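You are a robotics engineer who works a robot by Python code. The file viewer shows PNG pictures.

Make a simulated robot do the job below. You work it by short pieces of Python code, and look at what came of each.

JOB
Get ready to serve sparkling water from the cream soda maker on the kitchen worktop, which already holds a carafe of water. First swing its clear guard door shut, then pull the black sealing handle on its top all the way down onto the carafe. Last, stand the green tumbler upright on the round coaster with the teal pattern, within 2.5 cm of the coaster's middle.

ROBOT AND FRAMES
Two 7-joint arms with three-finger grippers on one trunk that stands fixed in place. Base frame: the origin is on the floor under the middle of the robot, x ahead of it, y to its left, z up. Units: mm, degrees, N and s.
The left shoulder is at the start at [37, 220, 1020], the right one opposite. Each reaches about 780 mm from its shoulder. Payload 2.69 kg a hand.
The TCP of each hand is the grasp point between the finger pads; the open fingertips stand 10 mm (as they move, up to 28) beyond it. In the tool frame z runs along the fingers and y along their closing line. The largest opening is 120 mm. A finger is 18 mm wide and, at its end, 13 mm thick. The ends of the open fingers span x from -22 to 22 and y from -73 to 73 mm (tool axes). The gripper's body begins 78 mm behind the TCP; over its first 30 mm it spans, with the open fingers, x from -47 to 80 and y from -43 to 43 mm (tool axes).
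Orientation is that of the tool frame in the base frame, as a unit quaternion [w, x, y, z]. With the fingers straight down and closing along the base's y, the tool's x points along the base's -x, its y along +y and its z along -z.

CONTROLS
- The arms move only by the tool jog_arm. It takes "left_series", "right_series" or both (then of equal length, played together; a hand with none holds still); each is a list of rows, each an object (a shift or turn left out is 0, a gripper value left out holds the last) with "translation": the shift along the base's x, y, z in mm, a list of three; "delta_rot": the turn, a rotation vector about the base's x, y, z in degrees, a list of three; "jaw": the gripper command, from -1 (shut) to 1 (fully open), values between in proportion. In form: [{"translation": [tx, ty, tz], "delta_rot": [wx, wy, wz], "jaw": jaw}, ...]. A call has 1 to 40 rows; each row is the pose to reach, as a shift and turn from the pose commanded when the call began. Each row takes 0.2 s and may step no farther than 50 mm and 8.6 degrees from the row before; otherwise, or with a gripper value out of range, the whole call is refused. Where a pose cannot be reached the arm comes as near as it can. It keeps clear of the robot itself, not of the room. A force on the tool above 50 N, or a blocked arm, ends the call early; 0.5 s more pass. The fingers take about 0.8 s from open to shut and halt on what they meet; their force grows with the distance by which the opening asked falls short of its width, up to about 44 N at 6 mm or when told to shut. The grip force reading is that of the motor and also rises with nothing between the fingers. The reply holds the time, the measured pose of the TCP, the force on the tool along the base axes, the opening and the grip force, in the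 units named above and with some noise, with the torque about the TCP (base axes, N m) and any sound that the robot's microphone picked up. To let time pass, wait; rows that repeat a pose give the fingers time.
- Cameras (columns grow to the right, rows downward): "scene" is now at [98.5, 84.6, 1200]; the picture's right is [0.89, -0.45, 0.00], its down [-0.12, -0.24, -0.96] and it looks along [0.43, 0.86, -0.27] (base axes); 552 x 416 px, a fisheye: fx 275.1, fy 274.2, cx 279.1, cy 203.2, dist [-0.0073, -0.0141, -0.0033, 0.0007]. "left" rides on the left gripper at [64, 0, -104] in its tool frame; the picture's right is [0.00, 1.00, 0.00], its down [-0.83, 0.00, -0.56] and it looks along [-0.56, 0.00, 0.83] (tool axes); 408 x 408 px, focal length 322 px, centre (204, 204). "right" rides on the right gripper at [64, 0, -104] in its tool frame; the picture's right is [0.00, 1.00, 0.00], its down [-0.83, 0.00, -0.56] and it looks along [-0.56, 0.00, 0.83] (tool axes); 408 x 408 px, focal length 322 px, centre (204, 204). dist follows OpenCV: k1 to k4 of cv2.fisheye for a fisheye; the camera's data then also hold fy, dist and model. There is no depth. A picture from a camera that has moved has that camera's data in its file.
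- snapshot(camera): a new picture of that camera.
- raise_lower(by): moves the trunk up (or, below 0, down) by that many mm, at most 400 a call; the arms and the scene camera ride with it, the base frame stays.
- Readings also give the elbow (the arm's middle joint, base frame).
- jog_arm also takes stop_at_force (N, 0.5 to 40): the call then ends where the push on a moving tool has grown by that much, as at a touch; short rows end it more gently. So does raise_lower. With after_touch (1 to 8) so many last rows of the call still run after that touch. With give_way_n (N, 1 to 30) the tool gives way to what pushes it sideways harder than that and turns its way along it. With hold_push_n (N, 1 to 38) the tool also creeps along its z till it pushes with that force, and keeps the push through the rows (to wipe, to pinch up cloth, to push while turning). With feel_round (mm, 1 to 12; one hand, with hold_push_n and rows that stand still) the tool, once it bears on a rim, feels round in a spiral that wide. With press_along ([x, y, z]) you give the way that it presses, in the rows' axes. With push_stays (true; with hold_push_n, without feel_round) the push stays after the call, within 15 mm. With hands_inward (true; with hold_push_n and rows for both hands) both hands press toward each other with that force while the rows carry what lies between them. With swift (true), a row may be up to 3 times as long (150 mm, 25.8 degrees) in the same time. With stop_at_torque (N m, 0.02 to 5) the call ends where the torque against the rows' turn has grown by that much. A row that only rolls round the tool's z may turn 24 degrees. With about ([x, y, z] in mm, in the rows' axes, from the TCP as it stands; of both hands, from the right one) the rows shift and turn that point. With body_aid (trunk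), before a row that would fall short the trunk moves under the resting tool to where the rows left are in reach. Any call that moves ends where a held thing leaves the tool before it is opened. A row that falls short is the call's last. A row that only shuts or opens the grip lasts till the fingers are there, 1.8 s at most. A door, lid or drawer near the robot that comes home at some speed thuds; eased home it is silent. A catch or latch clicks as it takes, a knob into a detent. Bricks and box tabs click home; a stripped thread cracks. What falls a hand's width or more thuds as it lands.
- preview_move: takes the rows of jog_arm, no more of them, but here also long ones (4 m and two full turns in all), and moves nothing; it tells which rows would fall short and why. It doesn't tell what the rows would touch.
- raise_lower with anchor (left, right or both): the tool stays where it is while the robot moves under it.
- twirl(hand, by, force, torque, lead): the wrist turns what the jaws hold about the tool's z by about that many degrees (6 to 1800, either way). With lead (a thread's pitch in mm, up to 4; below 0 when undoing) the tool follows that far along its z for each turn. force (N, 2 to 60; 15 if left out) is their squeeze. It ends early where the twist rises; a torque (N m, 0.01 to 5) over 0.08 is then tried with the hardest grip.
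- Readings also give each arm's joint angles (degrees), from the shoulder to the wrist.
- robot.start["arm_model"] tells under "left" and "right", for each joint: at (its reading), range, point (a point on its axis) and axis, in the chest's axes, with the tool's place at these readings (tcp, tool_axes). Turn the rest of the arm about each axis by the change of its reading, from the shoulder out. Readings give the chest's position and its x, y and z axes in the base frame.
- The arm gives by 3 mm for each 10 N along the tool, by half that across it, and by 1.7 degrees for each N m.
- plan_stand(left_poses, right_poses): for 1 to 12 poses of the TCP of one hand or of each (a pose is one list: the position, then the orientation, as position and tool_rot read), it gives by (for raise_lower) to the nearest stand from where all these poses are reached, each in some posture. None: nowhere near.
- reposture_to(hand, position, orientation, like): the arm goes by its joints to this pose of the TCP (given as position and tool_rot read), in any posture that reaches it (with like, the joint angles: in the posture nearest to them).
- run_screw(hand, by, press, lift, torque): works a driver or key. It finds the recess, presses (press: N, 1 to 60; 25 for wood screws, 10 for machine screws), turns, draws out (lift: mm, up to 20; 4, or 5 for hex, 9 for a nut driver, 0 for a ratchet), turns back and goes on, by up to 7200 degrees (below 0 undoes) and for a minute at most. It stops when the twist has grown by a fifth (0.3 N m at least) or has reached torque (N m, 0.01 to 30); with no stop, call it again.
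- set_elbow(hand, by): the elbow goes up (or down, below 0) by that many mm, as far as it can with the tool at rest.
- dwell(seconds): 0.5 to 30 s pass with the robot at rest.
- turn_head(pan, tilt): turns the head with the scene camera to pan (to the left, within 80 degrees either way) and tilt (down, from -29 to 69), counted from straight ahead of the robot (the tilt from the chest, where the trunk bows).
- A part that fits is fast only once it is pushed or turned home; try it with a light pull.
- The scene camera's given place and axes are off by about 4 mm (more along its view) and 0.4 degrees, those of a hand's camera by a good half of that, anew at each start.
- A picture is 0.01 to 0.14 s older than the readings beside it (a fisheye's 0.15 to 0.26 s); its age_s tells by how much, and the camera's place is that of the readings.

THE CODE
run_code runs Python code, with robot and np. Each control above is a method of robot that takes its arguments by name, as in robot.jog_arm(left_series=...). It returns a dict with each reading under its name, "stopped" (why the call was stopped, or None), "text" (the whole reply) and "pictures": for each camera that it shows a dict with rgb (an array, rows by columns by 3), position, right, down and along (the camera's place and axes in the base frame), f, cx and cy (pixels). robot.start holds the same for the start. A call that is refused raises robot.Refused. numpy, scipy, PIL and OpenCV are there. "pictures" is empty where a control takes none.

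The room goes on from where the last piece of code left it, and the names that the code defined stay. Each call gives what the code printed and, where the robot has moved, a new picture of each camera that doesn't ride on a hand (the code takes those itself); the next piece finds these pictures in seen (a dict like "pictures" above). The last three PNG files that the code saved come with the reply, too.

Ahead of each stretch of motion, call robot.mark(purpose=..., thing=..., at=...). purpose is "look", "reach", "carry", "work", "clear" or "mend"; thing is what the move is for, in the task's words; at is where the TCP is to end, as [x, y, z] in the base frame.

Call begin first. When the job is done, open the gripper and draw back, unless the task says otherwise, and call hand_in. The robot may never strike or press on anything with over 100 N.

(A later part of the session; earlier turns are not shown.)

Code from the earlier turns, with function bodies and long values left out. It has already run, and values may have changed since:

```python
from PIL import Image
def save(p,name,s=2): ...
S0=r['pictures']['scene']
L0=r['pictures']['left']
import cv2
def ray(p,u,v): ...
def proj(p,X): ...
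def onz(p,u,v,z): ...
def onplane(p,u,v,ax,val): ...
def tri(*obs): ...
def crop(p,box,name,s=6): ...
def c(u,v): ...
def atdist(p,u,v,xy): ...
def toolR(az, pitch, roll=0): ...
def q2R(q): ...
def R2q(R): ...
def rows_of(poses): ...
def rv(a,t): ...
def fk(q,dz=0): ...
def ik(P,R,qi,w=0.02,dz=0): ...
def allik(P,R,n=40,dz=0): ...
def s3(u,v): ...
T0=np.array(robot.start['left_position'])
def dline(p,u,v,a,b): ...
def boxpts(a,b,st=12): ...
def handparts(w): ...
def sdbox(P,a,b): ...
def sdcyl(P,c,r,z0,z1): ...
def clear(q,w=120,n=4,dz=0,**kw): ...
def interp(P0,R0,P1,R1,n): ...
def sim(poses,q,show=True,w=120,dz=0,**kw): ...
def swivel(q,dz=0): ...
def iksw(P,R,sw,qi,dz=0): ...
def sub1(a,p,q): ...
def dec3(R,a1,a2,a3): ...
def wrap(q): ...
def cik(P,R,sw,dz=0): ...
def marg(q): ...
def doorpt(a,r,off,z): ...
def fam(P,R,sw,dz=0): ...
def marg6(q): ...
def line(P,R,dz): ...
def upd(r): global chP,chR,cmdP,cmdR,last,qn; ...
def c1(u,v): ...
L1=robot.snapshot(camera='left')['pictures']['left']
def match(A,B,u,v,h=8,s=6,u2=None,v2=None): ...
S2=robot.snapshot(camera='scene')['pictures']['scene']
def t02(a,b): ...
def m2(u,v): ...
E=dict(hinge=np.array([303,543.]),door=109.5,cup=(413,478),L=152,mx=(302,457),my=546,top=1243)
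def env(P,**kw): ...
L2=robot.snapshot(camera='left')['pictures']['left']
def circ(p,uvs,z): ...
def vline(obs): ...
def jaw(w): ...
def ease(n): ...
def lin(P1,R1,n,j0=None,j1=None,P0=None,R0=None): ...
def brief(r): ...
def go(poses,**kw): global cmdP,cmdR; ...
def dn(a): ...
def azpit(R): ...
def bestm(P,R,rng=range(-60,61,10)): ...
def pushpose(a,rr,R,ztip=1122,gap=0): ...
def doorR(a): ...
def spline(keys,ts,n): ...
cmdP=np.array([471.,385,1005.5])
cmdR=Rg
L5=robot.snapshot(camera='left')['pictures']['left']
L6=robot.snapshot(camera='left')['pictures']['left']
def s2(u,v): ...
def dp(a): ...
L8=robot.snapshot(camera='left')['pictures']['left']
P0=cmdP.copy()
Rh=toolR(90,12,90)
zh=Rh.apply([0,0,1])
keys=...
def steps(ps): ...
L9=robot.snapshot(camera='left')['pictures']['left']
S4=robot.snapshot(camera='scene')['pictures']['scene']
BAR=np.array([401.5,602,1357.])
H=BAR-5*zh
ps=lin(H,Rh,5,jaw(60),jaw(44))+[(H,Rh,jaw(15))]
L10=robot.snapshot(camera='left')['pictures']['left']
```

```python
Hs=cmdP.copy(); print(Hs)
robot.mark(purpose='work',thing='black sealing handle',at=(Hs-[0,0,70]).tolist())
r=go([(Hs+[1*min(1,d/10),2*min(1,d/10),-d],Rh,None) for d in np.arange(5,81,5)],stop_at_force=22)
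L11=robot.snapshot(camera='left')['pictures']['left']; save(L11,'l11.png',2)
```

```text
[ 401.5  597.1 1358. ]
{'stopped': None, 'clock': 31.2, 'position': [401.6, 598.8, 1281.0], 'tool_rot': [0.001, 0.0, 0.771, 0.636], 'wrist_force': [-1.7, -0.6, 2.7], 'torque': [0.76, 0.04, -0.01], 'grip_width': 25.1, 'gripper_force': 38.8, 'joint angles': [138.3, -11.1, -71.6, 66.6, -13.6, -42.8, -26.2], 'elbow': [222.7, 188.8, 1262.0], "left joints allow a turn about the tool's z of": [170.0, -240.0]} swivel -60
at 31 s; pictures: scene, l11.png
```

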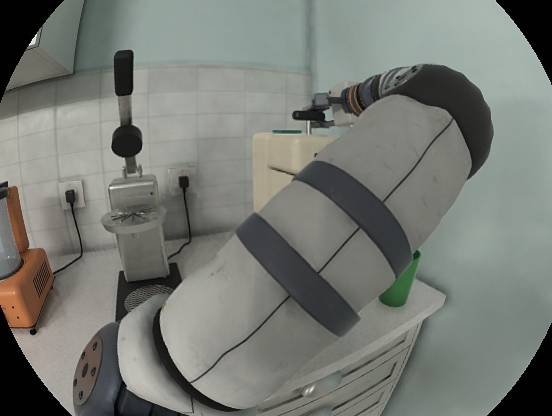

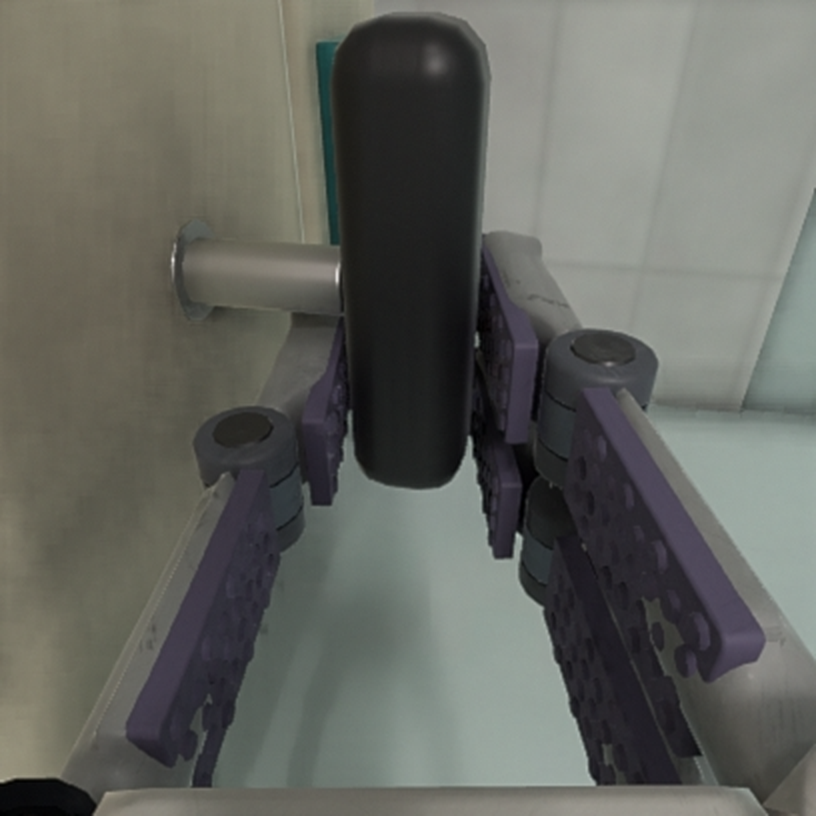

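```python
print(vline([(L9,*s2(325,193)),(L10,*s2(335,279))]))
for y in (599,603): print([onplane(L11,*s2(*uv),1,y) for uv in ((192,270),(340,280),(410,280),(479,280))])
S5=seen['scene']; crop(S5,(260,70,380,170),'c.png',9)
for pit in (11,7,4,0):
    R=toolR(90,pit,90); hp=handparts(24); print(pit,{k:round((v@R.as_matrix().T)[:,2].min(),1) for k,v in hp.items()})
```

```text
[378.9 589.6]
[array([ 381.6,  599. , 1241.1]), array([ 381.3,  599. , 1268.5]), array([ 380.4,  599. , 1280.7]), array([ 379.5,  599. , 1292.2])]
[array([ 383.3,  603. , 1238.7]), array([ 383.1,  603. , 1267.2]), array([ 382.1,  603. , 1279.9]), array([ 381.2,  603. , 1291.9])]
11 {'fing': np.float64(-29.8), 'knuck': np.float64(-26.9), 'body': np.float64(-27.3), 'cam': np.float64(3.4)}
7 {'fing': np.float64(-28.2), 'knuck': np.float64(-28.5), 'body': np.float64(-33.2), 'cam': np.float64(-3.7)}
4 {'fing': np.float64(-26.9), 'knuck': np.float64(-29.6), 'body': np.float64(-37.5), 'cam': np.float64(-9.0)}
0 {'fing': np.float64(-25.0), 'knuck': np.float64(-31.0), 'body': np.float64(-43.0), 'cam': np.float64(-16.0)}
at 31 s; pictures: c.png
```

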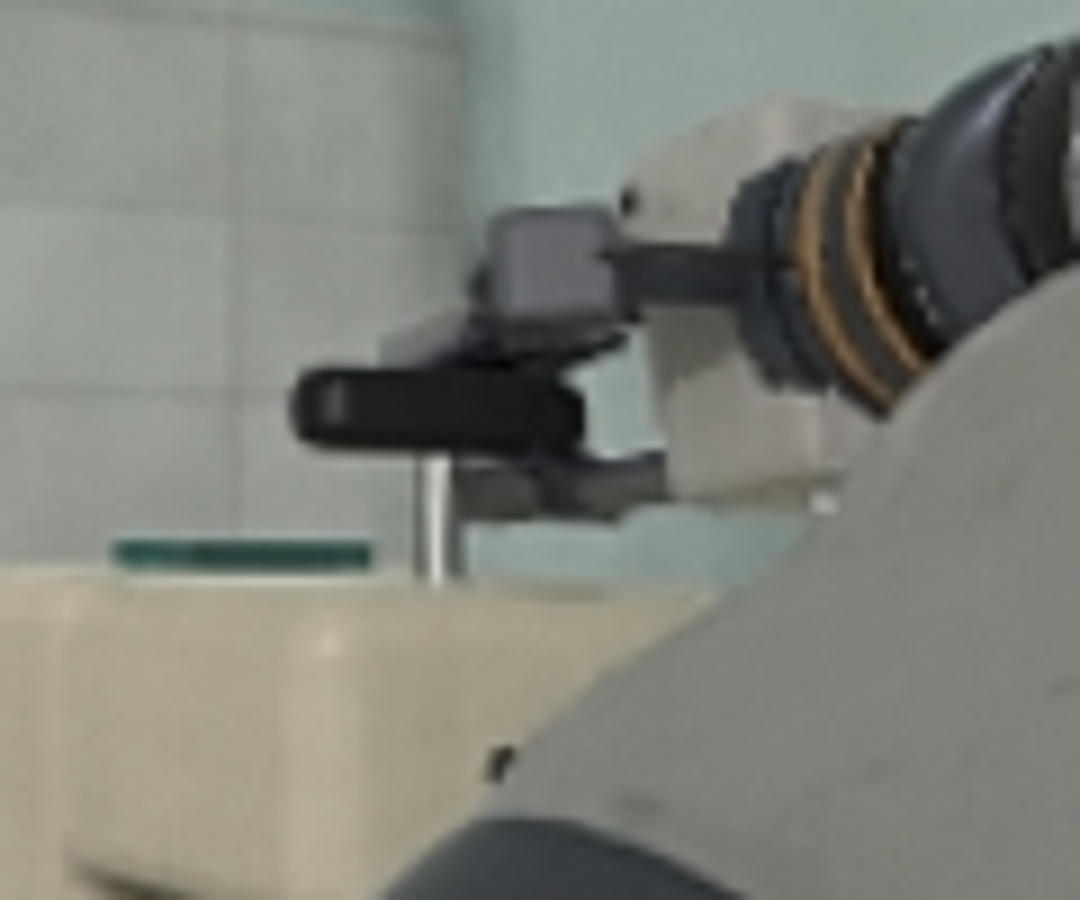

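```python
Hb=cmdP.copy()
r=go([(Hb-[0,0,d],toolR(90,12-0.3*d,90),None) for d in (3,6,8,10,12,13)],stop_at_force=18)
L12=robot.snapshot(camera='left')['pictures']['left']; save(L12,'l12.png',2)
S6=robot.snapshot(camera='scene')['pictures']['scene']; crop(S6,(260,70,380,170),'c.png',9)
```

```text
{'stopped': None, 'clock': 32.8, 'position': [402.9, 599.9, 1268.4], 'tool_rot': [0.001, -0.001, 0.754, 0.657], 'wrist_force': [-1.0, 1.4, 7.3], 'torque': [0.18, -0.03, 0.09], 'grip_width': 25.5, 'gripper_force': 40.5, 'joint angles': [135.0, -13.6, -74.0, 71.7, -14.7, -37.7, -21.8], 'elbow': [233.5, 174.8, 1249.4], "left joints allow a turn about the tool's z of": [180.0, -240.0]} swivel -63
at 33 s; pictures: scene, l12.png, c.png
```

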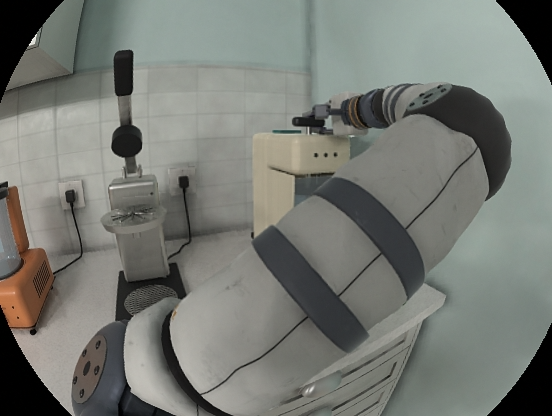

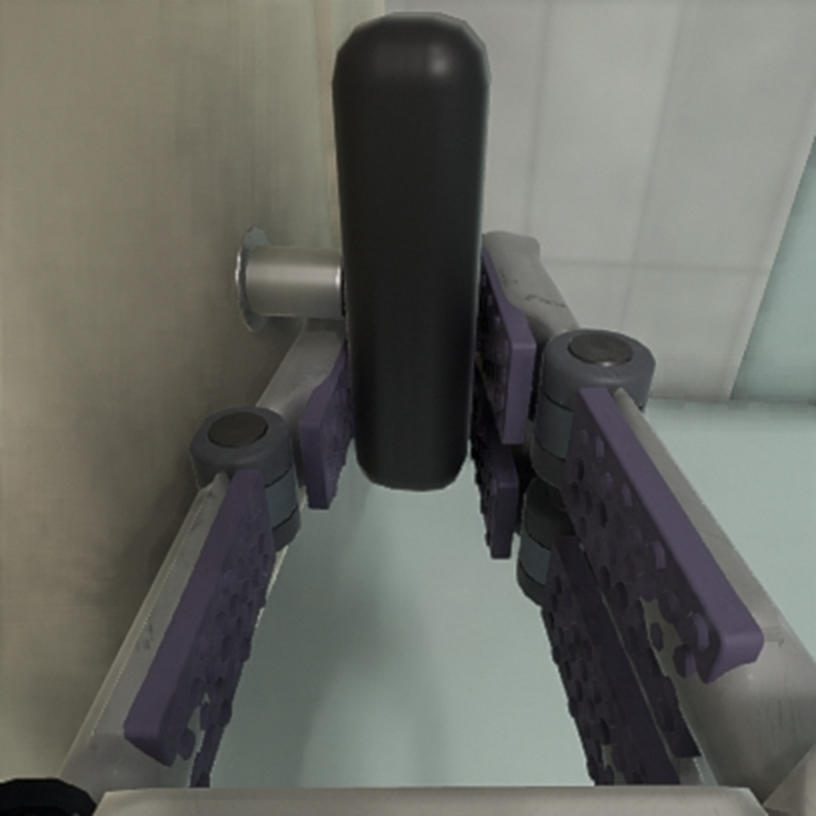

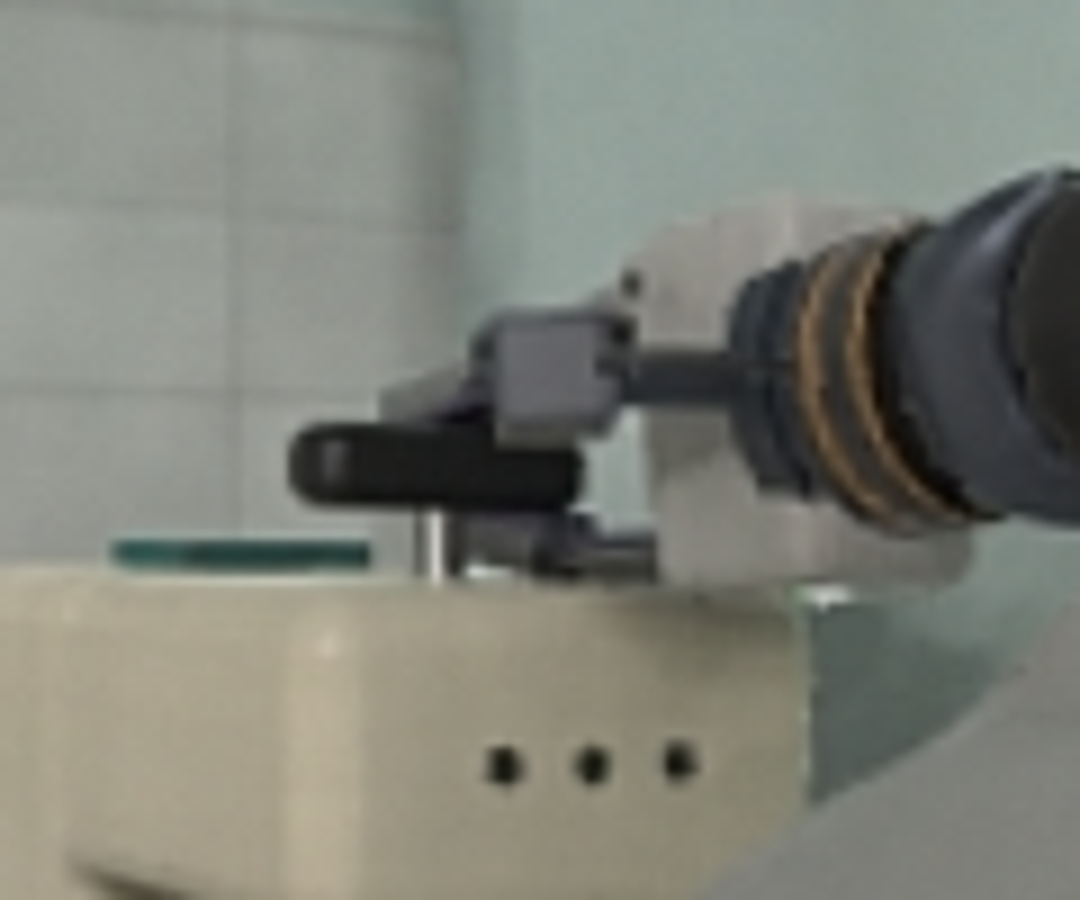

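```python
Rc=toolR(90,9,90); zc=Rc.apply([0,0,1]); Pc=np.array([402.5,599.3,1268.5])
ps=[(Pc,Rc,None),(Pc,Rc,jaw(30))]+[(Pc-zc*d+[0,0,0.5],Rc,None) for d in (5,16,30,43,50)]
print(robot.preview_move(left_series=rows_of(ps))['text'])
robot.mark(purpose='clear',thing='black sealing handle',at=ps[-1][0].tolist())
r=go(ps)
L13=robot.snapshot(camera='left')['pictures']['left']; save(L13,'l13.png',2)
S7=robot.snapshot(camera='scene')['pictures']['scene']; crop(S7,(240,70,400,240),'c.png',7)
```

```text
every row is in reach
{'stopped': None, 'clock': 35.1, 'position': [401.1, 552.2, 1277.3], 'tool_rot': [0.001, 0.0, 0.76, 0.65], 'wrist_force': [-0.3, -0.4, 0.1], 'torque': [0.04, -0.01, 0.01], 'grip_width': 29.7, 'gripper_force': 0.1, 'joint angles': [137.8, -20.5, -72.1, 75.2, -13.9, -42.1, -23.0], 'elbow': [219.5, 145.3, 1256.2], "left joints allow a turn about the tool's z of": [170.0, 0.0]} swivel -65
at 35 s; pictures: scene, l13.png, c.png
```

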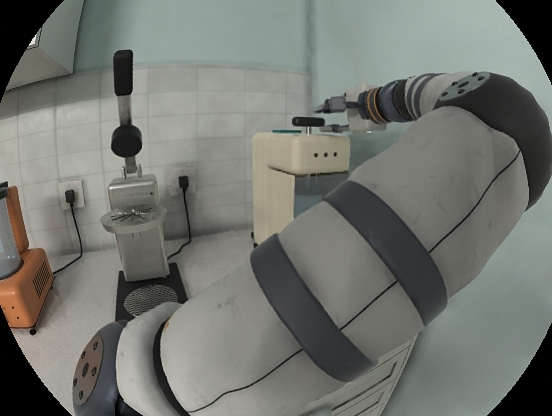

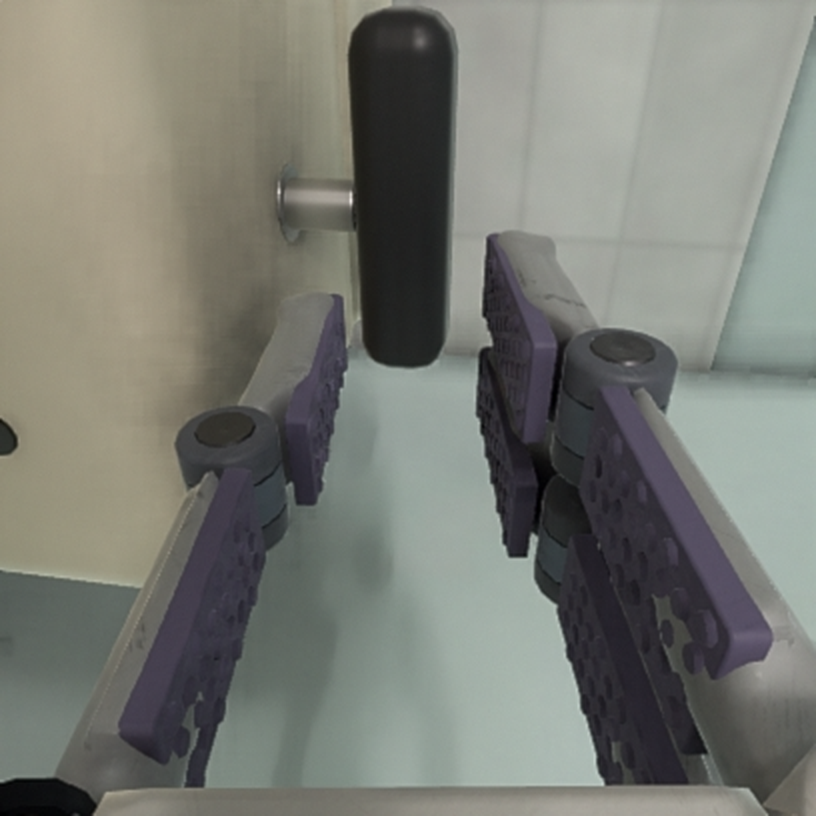

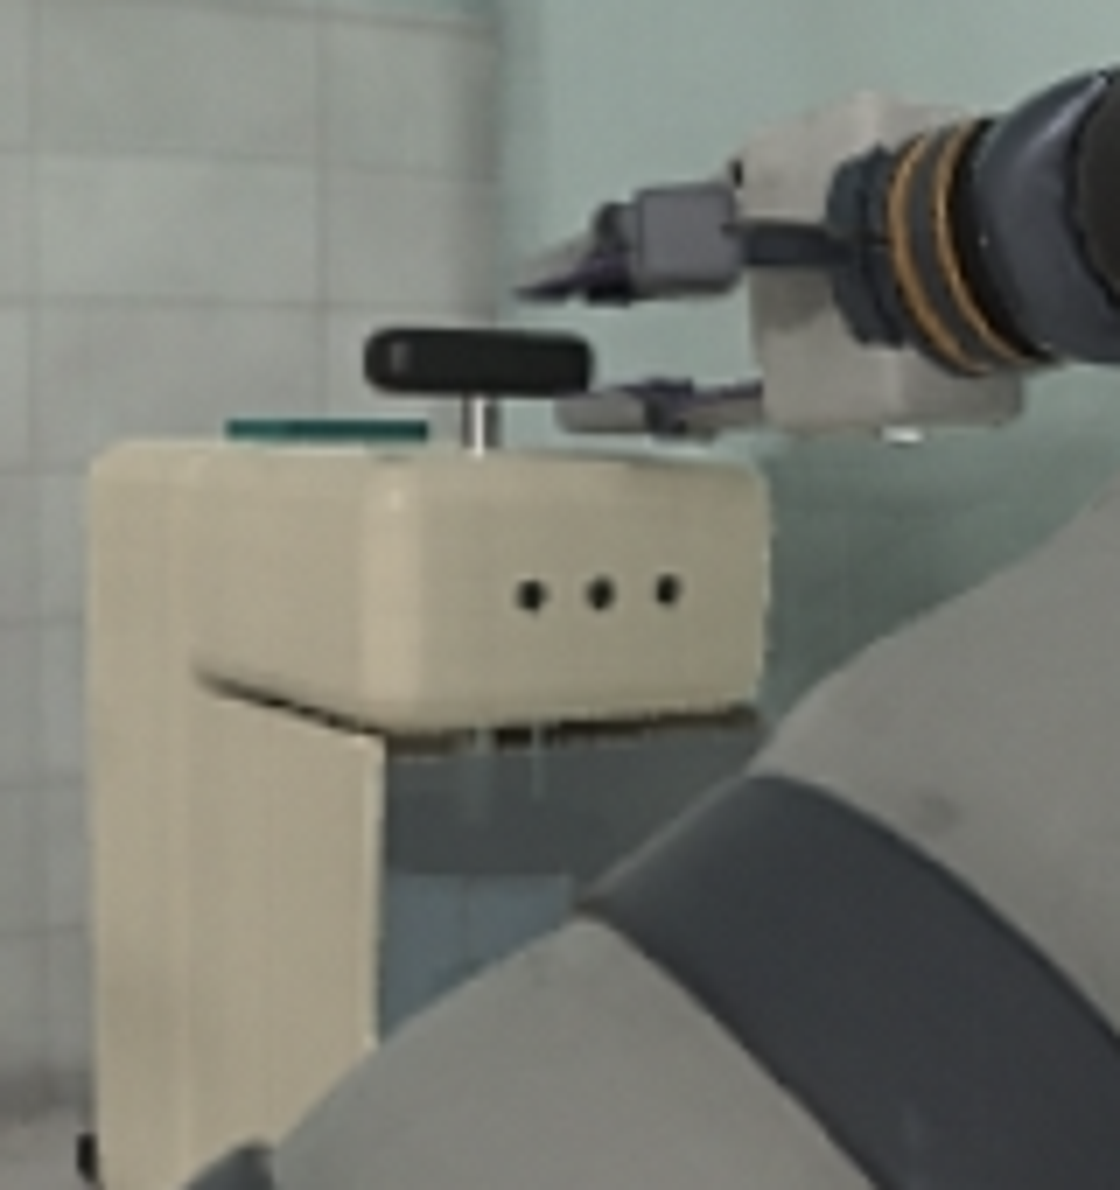

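```python
Rp=toolR(90,14,90); PP=np.array([384,594,1304.])
keys=[(cmdP.copy(),cmdR,-1),(np.array([398,557,1310.]),toolR(90,12,90),-1),(np.array([389,582,1315.]),Rp,-1),(PP,Rp,-1)]
ps=spline(keys,[0,3,6,8],8); print(steps(ps))
print(robot.preview_move(left_series=rows_of(ps+[(PP-[0,0,26],Rp)]))['text'])
robot.mark(purpose='work',thing='black sealing handle',at=[384,594,1293])
r=go(ps); assert r['stopped'] is None
La=robot.snapshot(camera='left')['pictures']['left']; save(La,'la.png',2)
r=go([(PP-[0,0,d],Rp,None) for d in np.arange(3,29,2.5)],stop_at_force=20)
L14=robot.snapshot(camera='left')['pictures']['left']; save(L14,'l14.png',2)
S8=robot.snapshot(camera='scene')['pictures']['scene']; crop(S8,(240,70,400,240),'c.png',7)
```

```text
(np.float64(15.032387527504492), np.float64(1.1185185185185218))
every row is in reach
{'stopped': None, 'clock': 37.2, 'position': [384.5, 596.7, 1303.7], 'tool_rot': [-0.001, -0.003, 0.788, 0.616], 'wrist_force': [-0.4, -0.2, 0.3], 'torque': [-0.03, 0.01, -0.02], 'grip_width': 0.0, 'gripper_force': 35.8, 'joint angles': [143.6, -10.2, -69.6, 64.6, -13.5, -46.9, -31.2], 'elbow': [205.2, 196.0, 1281.8], "left joints allow a turn about the tool's z of": [160.0, -240.0]} swivel -56
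{'stopped': "stopped in row 11 (left hand): the force on the tool changed by as much as was asked; the commanded pose now lies on the row's line, as far along as the tool got", 'clock': 40.3, 'position': [384.0, 597.0, 1284.3], 'tool_rot': [0.003, -0.001, 0.783, 0.622], 'wrist_force': [-0.3, 0.5, 0.8], 'torque': [-0.02, 0.01, 0.02], 'grip_width': 0.0, 'gripper_force': 35.6, 'joint angles': [142.5, -12.7, -70.2, 70.9, -13.8, -42.0, -28.3], 'elbow': [212.2, 182.1, 1277.0], "left joints allow a turn about the tool's z of": [170.0, -240.0]} swivel -57
stopped in row 11 (left hand) the force on the tool changed by as much as was asked; the commanded pose now lies on the row's line, as far along as the tool got
at 40 s; pictures: scene, la.png, l14.png, c.png
```

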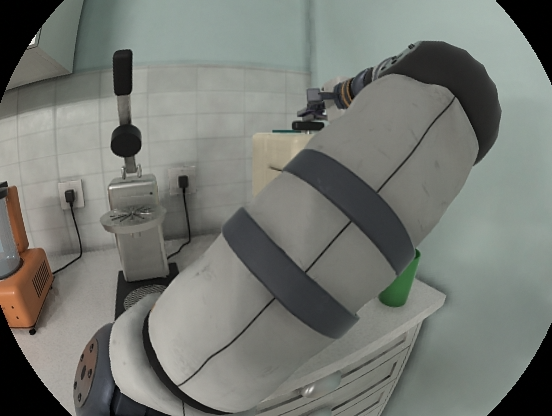

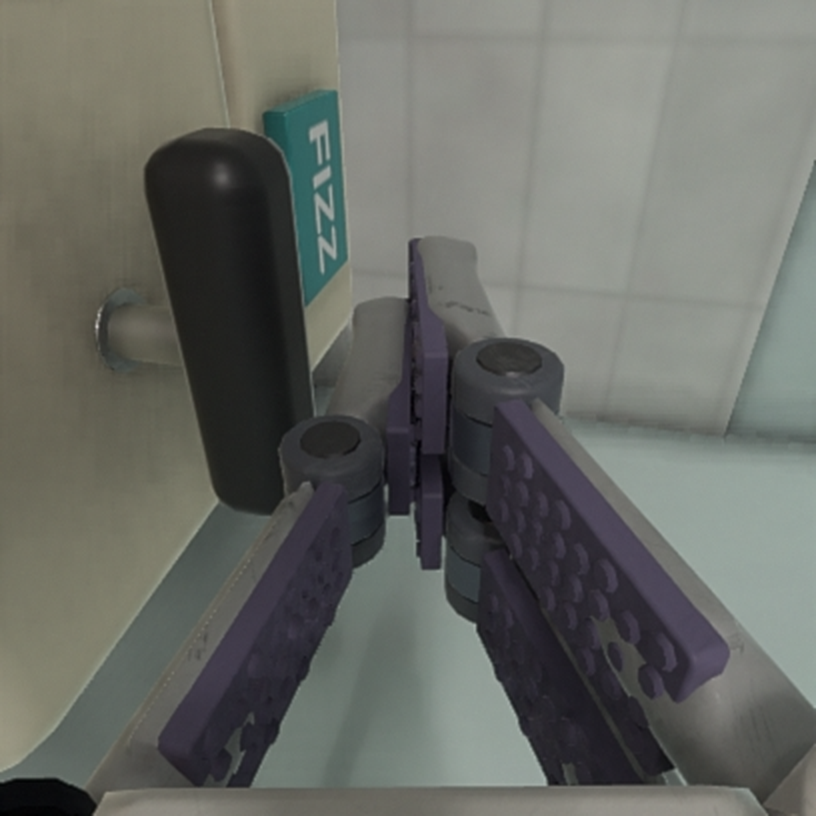

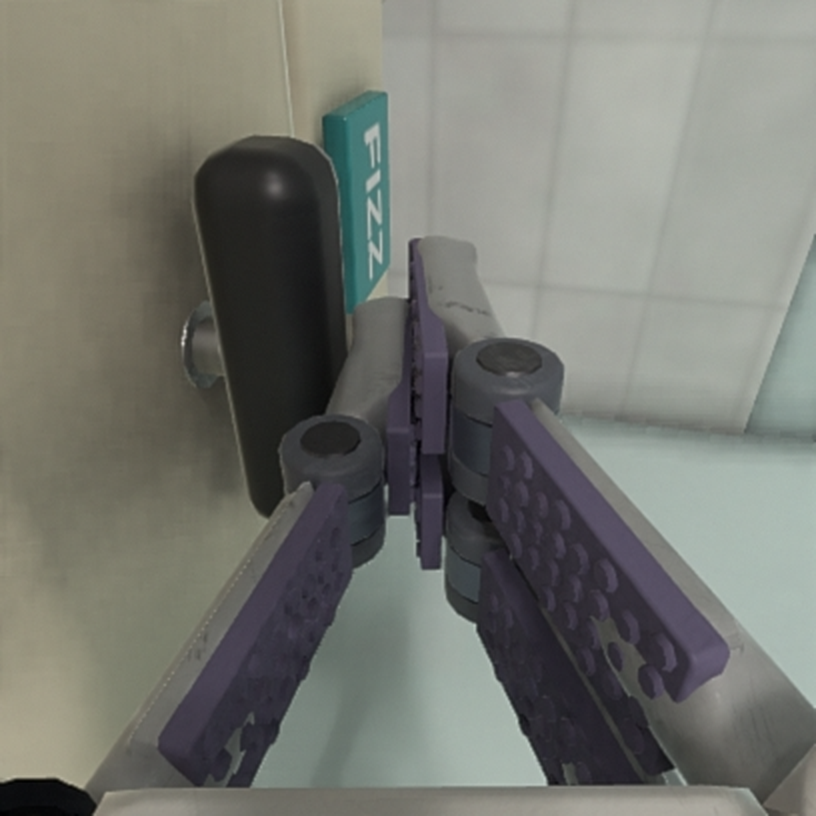

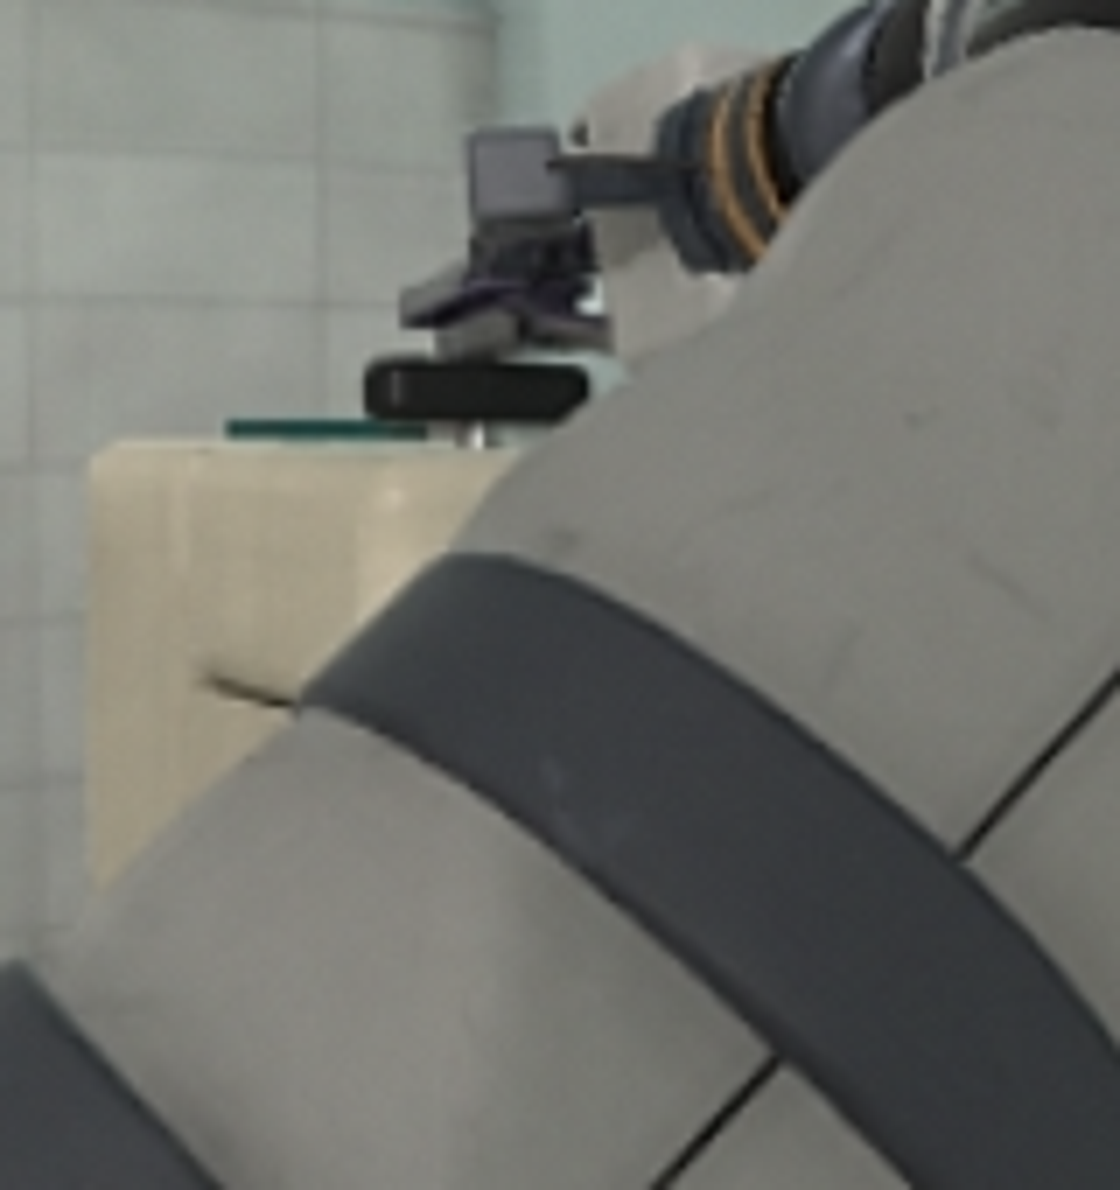

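```python
print('wall/baseboard',onz(L0,*s2(300,180),0),onz(L1,*s2(300,177),0))
bb=onplane(L0,*s2(300,194),0,594); print(bb,onz(L0,*s2(300,198),bb[2]))
print('back corner',vline([(L5,*s2(381,740)),(L2,*s3(425,1100)),(S2,*c1(448,250)),(L8,*s2(152,600))]))
CO=np.array([551,533,1012.]); G2=np.array([470,383.5,1006.]); E['cup']=G2[:2]
for az in (30,40,50,60):
    for pit in (55,62,70):
        R=toolR(az,pit); z=R.apply([0,0,1])
        print(az,pit,' | '.join(line(P,R,0) for P in (G2-75*z,G2,CO+[0,0,25],CO-70*z)))
        q=fam(CO,R,0)
        if q is not None: print('      ',clear(q,w=92,cup=None,n=5))
```

```text
wall/baseboard [592.5  18.7   0. ] [590.5   7.6   0. ]
[594.   30.9  87.9] [601.   30.2  87.9]
back corner [608.6 958.3]
30 55 .........1........049962..... | ........14643222346999963.... | 999999999999999999999999960.. | 99999999999987666799999995...
       [(-7, 'body', 'dhandle'), (5, 'fing', 'wall'), (7, 'cam', 'dhandle'), (9, 'body', 'door'), (13, 'body', 'mach')]
30 62 ........0310.....0269951..... | 0......025754333458999952.... | 999999999999999999999999994.. | 999999999999999999999999973..
       [(5, 'body', 'dhandle'), (7, 'cam', 'dhandle'), (7, 'fing', 'wall'), (10, 'body', 'door'), (13, 'body', 'mach')]
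30 70 00.....13543211123589841..... | 20....0246876555679999841.... | ............................. | .............................
40 55 .........10......148962...... | ........03654333469999730.... | 999999999999999999999999960.. | 99887889999998888999999985...
       [(-1, 'fing', 'wall'), (0, 'body', 'dhandle'), (15, 'knuck', 'wall'), (20, 'knuck', 'mach'), (22, 'body', 'door')]
40 62 ........03200...0258963...... | ........24765444579999730.... | 999999999999999999999999994.. | 999999999999999999999999863..
       [(0, 'fing', 'wall'), (6, 'body', 'dhandle'), (12, 'knuck', 'wall'), (21, 'body', 'wall'), (22, 'knuck', 'mach')]
40 70 1......0355322223479962...... | 10....024697666678999963..... | ............................. | .............................
50 55 .........110..01247973....... | ........0366545568999741..... | 999999999999999999999999971.. | 998777899999999999999998650..
       [(-6, 'fing', 'wall'), (6, 'knuck', 'wall'), (15, 'body', 'dhandle'), (17, 'knuck', 'mach'), (19, 'knuck', 'door')]
50 62 ........033211113579740...... | ........1476655679999841..... | 999999999999999999999999995.. | 999999999999999999999999763..
       [(-5, 'fing', 'wall'), (4, 'knuck', 'wall'), (15, 'body', 'dhandle'), (16, 'body', 'wall'), (19, 'knuck', 'mach')]
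50 70 1......0255433334689741...... | 1.....014698777789999841..... | ............................. | .............................
60 55 .........1322223579840....... | ........036766678999841...... | 999999999999999999999999961.. | 998888999999999999999997541..
       [(-9, 'fing', 'wall'), (-1, 'knuck', 'wall'), (18, 'body', 'wall'), (21, 'knuck', 'door'), (22, 'knuck', 'mach')]
60 62 ........03433334579951....... | ........247877779999952...... | ............................. | 999999999999999999999998773..
       [(-8, 'fing', 'wall'), (-3, 'knuck', 'wall'), (12, 'body', 'wall'), (21, 'knuck', 'door'), (21, 'knuck', 'mach')]
60 70 0......135655455689962....... | 1.....014699888899999630..... | ............................. | .............................
at 40 s; pictures: none, as the robot has not moved
```

```python
print(onplane(L8,*s2(297,207),1,539),onplane(L8,*s2(282,105),2,1081),onplane(L8,*s2(260,105),2,1081),onplane(L8,*s2(303,105),2,1081))
print([onz(L6,*s2(*uv),1081) for uv in ((440,120),(232,75))])
_env=env
def env(P,**kw):
    o=_env(P,**kw); o['wall']=607-P[:,0]; o['dhandle']=sdbox(P,(428,498,1015),(445,540,1087))
    o['bar']=sdbox(P,(338,586,1243),(424,616,1272)); return o
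out=[]
for tx,ty in ((547,533),(544,533),(544,528),(544,538)):
  for az in range(30,71,5):
    for pit in (50,55,60,63,66):
        R=toolR(az,pit); P=np.array([tx,ty,1012.]); q=fam(P,R,0); qh=fam(P+[0,0,14],R,0)
        if q is None or qh is None or qh[3]<24: continue
        cl=clear(q,w=90,cup=None,n=3); out.append((cl[0][0],tx,ty,az,pit,round(qh[3]),cl))
out.sort(reverse=True)
for o in out[:14]: print(o)
```

```text
[ 437.2  539.  1080.5] [ 435.   500.1 1081. ] [ 439.7  500.2 1081. ] [ 430.5  500.  1081. ]
[array([ 224.5,  422.8, 1081. ]), array([ 273.6,  407.8, 1081. ])]
(7, 544, 538, 50, 63, 29, [(7, 'fing', 'wall'), (9, 'body', 'dhandle'), (13, 'knuck', 'mach')])
(7, 544, 538, 50, 60, 40, [(7, 'body', 'dhandle'), (7, 'fing', 'wall'), (12, 'knuck', 'mach')])
(7, 544, 533, 50, 63, 31, [(7, 'fing', 'wall'), (10, 'body', 'dhandle'), (13, 'knuck', 'mach')])
(7, 544, 533, 50, 60, 41, [(7, 'fing', 'wall'), (10, 'body', 'dhandle'), (12, 'knuck', 'mach')])
(7, 544, 528, 50, 63, 34, [(7, 'fing', 'wall'), (13, 'knuck', 'mach'), (14, 'body', 'dhandle')])
(7, 544, 528, 50, 60, 43, [(7, 'fing', 'wall'), (13, 'knuck', 'mach'), (14, 'body', 'dhandle')])
(6, 547, 533, 45, 63, 32, [(6, 'fing', 'wall'), (8, 'body', 'dhandle'), (16, 'knuck', 'wall')])
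(6, 547, 533, 40, 63, 34, [(6, 'body', 'dhandle'), (9, 'fing', 'wall'), (19, 'knuck', 'mach')])
(6, 544, 538, 50, 55, 51, [(6, 'fing', 'wall'), (7, 'body', 'dhandle'), (11, 'knuck', 'mach')])
(6, 544, 538, 45, 63, 32, [(6, 'body', 'dhandle'), (9, 'fing', 'wall'), (14, 'knuck', 'mach')])
(6, 544, 533, 50, 55, 53, [(6, 'fing', 'wall'), (10, 'body', 'dhandle'), (11, 'knuck', 'mach')])
(6, 544, 533, 45, 63, 35, [(6, 'body', 'dhandle'), (9, 'fing', 'wall'), (14, 'knuck', 'mach')])
(6, 544, 528, 50, 55, 54, [(6, 'fing', 'wall'), (12, 'knuck', 'mach'), (13, 'body', 'dhandle')])
(6, 544, 528, 45, 63, 37, [(6, 'body', 'dhandle'), (9, 'fing', 'wall'), (14, 'knuck', 'mach')])
at 40 s; pictures: none, as the robot has not moved
```

```python
for az in (38,42,46):
    for pit in (58,61):
        P=np.array([544,530,1022.]); R=toolR(az,pit); q=fam(P,R,0); qh=fam(P+[0,0,12],R,0); print(az,pit,round(qh[3]),clear(q,w=89,cup=None,n=5))
G2=np.array([470,383.5,1015.]); Rg2=toolR(80,60); z2=Rg2.apply([0,0,1]); pre2=G2+np.array([-3,-18,72])
P0=cmdP.copy(); R0=cmdR
keys=[(P0,R0,-1),(P0+[3,-14,18],toolR(90,17,86),-1),(np.array([410,500,1300.]),toolR(90,30,62),jaw(10)),(np.array([448,405,1215.]),toolR(86,49,24),jaw(80)),(pre2,Rg2,jaw(106))]
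ps=spline(keys,[0,2,7,13,18],18); print(steps(ps))
CO=np.array([544,530,1022.]); Rco=toolR(43,60)
print(robot.preview_move(left_series=rows_of(ps+[(G2,Rg2),(G2+[0,0,25],Rg2),(CO+[0,0,14],Rco),(CO,Rco),(CO+[-15,-22,55],Rco)]))['text'])
q=qn.copy()
for p in ps: q,e=sim([p],q,w=(p[2]+1)*60)
```

```text
38 58 50 [(-2, 'body', 'dhandle'), (12, 'fing', 'wall'), (16, 'knuck', 'mach'), (18, 'body', 'door'), (20, 'cam', 'dhandle')]
38 61 43 [(2, 'body', 'dhandle'), (13, 'fing', 'wall'), (17, 'knuck', 'mach'), (18, 'body', 'door'), (20, 'cam', 'dhandle')]
42 58 49 [(0, 'body', 'dhandle'), (10, 'fing', 'wall'), (14, 'knuck', 'mach'), (17, 'knuck', 'door'), (22, 'body', 'door')]
42 61 42 [(3, 'body', 'dhandle'), (11, 'fing', 'wall'), (15, 'knuck', 'mach'), (18, 'knuck', 'door'), (22, 'body', 'door')]
46 58 48 [(6, 'body', 'dhandle'), (8, 'fing', 'wall'), (13, 'knuck', 'mach'), (15, 'knuck', 'door'), (20, 'fing', 'mach')]
46 61 40 [(6, 'body', 'dhandle'), (9, 'fing', 'wall'), (14, 'knuck', 'mach'), (16, 'knuck', 'door'), (19, 'knuck', 'wall')]
(np.float64(30.660996181540316), np.float64(7.271958848420798))
every row is in reach
[ 385.1  591.3 1296.2] [144. -11. -69.  66. -13. -47. -30.] 0.0 [ 205.  189. 1282.] [(4, 'fing', 'bar'), (20, 'knuck', 'bar'), (33, 'fing', 'mach')]
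[ 387.   583.  1302.3] [145. -11. -68.  63. -11. -51. -30.] 0.0 [ 202.  193. 1286.] [(9, 'fing', 'bar'), (31, 'knuck', 'bar'), (38, 'fing', 'mach')]
[ 389.9  571.  1302.2] [145. -11. -68.  61.  -9. -55. -28.] 0.0 [ 200.  192. 1287.] [(7, 'fing', 'bar'), (36, 'fing', 'mach'), (42, 'knuck', 'bar')]
[ 394.1  554.9 1301.9] [145. -11. -67.  58.  -7. -59. -25.] 0.0 [ 200.  190. 1287.] [(12, 'fing', 'bar'), (33, 'fing', 'mach'), (47, 'knuck', 'mach')]
[ 399.1  536.4 1301.4] [145. -12. -67.  55.  -5. -65. -21.] 0.0 [ 200.  188. 1287.] [(29, 'fing', 'bar'), (31, 'fing', 'mach'), (55, 'knuck', 'mach')]
[ 404.6  517.5 1300.8] [145. -12. -67.  51.  -2. -70. -16.] 0.0 [ 201.  187. 1286.] [(30, 'fing', 'mach'), (46, 'fing', 'bar'), (69, 'knuck', 'mach')]
[ 410.  500. 1300.] [145. -11. -66.  47.  -0. -75. -11.] 0.0 [ 202.  190. 1285.] [(39, 'fing', 'mach'), (61, 'fing', 'bar'), (84, 'knuck', 'mach')]
[ 415.8  483.1 1295.7] [144. -11. -66.  43.   2. -80.  -5.] 0.0 [ 205.  193. 1283.] [(51, 'fing', 'mach'), (72, 'fing', 'bar'), (97, 'knuck', 'mach')]
[ 422.5  465.6 1285.4] [144. -11. -66.  40.   5. -84.   1.] 0.0 [ 207.  193. 1280.] [(60, 'fing', 'mach'), (81, 'fing', 'bar'), (106, 'knuck', 'mach')]
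[ 429.4  448.2 1270.7] [143. -11. -65.  40.   8. -87.   9.] 0.0 [ 210.  189. 1278.] [(64, 'fing', 'mach'), (92, 'fing', 'bar'), (110, 'knuck', 'mach')]
[ 436.3  431.7 1253. ] [142. -13. -64.  41.  11. -88.  16.] 0.0 [ 211.  182. 1275.] [(67, 'fing', 'mach'), (106, 'fing', 'bar'), (110, 'body', 'wall')]
[ 442.6  417.  1234. ] [142. -14. -64.  44.  14. -87.  23.] 0.0 [ 211.  173. 1272.] [(77, 'fing', 'mach'), (106, 'body', 'wall'), (110, 'fing', 'door')]
[ 448.  405. 1215.] [142. -16. -63.  47.  17. -86.  29.] 0.0 [ 212.  164. 1270.] [(89, 'fing', 'mach'), (103, 'body', 'wall'), (103, 'knuck', 'wall')]
[ 452.6  394.9 1194.8] [141. -18. -62.  51.  19. -85.  33.] 0.0 [ 212.  155. 1267.] [(95, 'knuck', 'wall'), (99, 'fing', 'wall'), (100, 'fing', 'mach')]
[ 456.8  385.6 1171.5] [141. -20. -62.  56.  22. -82.  38.] 0.0 [ 212.  145. 1263.] [(88, 'knuck', 'wall'), (91, 'fing', 'wall'), (100, 'body', 'wall')]
[ 460.7  377.5 1145.4] [140. -22. -61.  61.  25. -79.  41.] 0.0 [ 212.  135. 1258.] [(81, 'knuck', 'wall'), (84, 'fing', 'wall'), (93, 'fing', 'cup')]
[ 464.1  370.7 1117.1] [140. -23. -58.  65.  26. -75.  46.] 0.0 [ 212.  129. 1255.] [(68, 'fing', 'cup'), (75, 'knuck', 'wall'), (78, 'fing', 'wall')]
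[ 467.   365.5 1087. ] [140. -23. -53.  69.  25. -71.  51.] 0.0 [ 212.  128. 1255.] [(40, 'fing', 'cup'), (70, 'knuck', 'wall'), (72, 'fing', 'wall')]
at 40 s; pictures: scene
```

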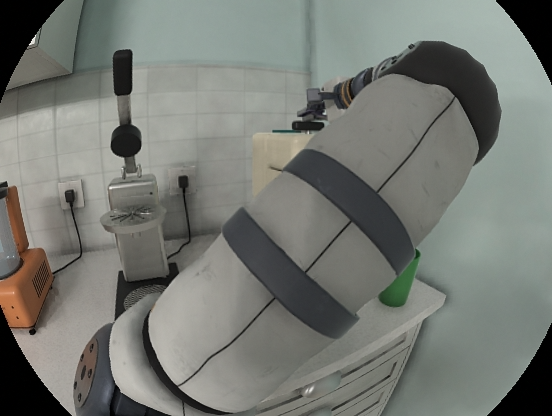

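```python
Rg2=toolR(80,62); G2=np.array([470,383.5,1013.]); pre2=G2+np.array([-3,-18,72])
keys=[(P0,R0,-1),(P0+[2,-10,22],toolR(90,16,87),-1),(np.array([410,500,1306.]),toolR(90,30,62),jaw(10)),(np.array([448,405,1218.]),toolR(86,50,24),jaw(80)),(pre2,Rg2,jaw(106))]
ps=spline(keys,[0,2,7,13,18],18); print(steps(ps))
robot.mark(purpose='reach',thing='green tumbler',at=G2.tolist())
r=go(ps)
L15=robot.snapshot(camera='left')['pictures']['left']; save(L15,'l15.png',2)
S9=robot.snapshot(camera='scene')['pictures']['scene']; crop(S9,(240,70,400,240),'c.png',7)
im=np.array(Image.fromarray(S0['rgb']).resize((552*5,416*5),Image.BICUBIC))
import itertools
def drawbox(im,S,P,R,a,b,col,s=5):
    C=list(itertools.product(*zip(a,b)))
    for u,v in itertools.combinations(C,2):
        if sum(x!=y for x,y in zip(u,v))==1:
            cv2.line(im,*[tuple(int(t) for t in (proj(S,P+R.apply(w))+.5)*s) for w in (u,v)],col,1)
drawbox(im,S0,T0,q2R([0,0,1,0]),(-30,-43,-135),(30,43,-85),(255,0,0))
drawbox(im,S0,T0,q2R([0,0,1,0]),(-47,-43,-140),(47,43,-78),(0,0,255))
Image.fromarray(im[0:1200,1750:2760]).save('d.png')
```

```text
(np.float64(31.836527882800773), np.float64(7.341749937058645))
{'stopped': None, 'clock': 45.3, 'position': [468.6, 364.5, 1084.2], 'tool_rot': [0.191, -0.622, 0.745, 0.146], 'wrist_force': [0.3, -0.2, -1.1], 'torque': [-0.02, 0.01, -0.03], 'grip_width': 105.4, 'gripper_force': 0.1, 'joint angles': [144.8, -19.4, -44.3, 70.1, 18.8, -68.6, 53.9], 'elbow': [204.9, 143.6, 1273.4], "left joints allow a turn about the tool's z of": [270.0, -10.0]} swivel -45
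at 45 s; pictures: scene, l15.png, c.png, d.png
```

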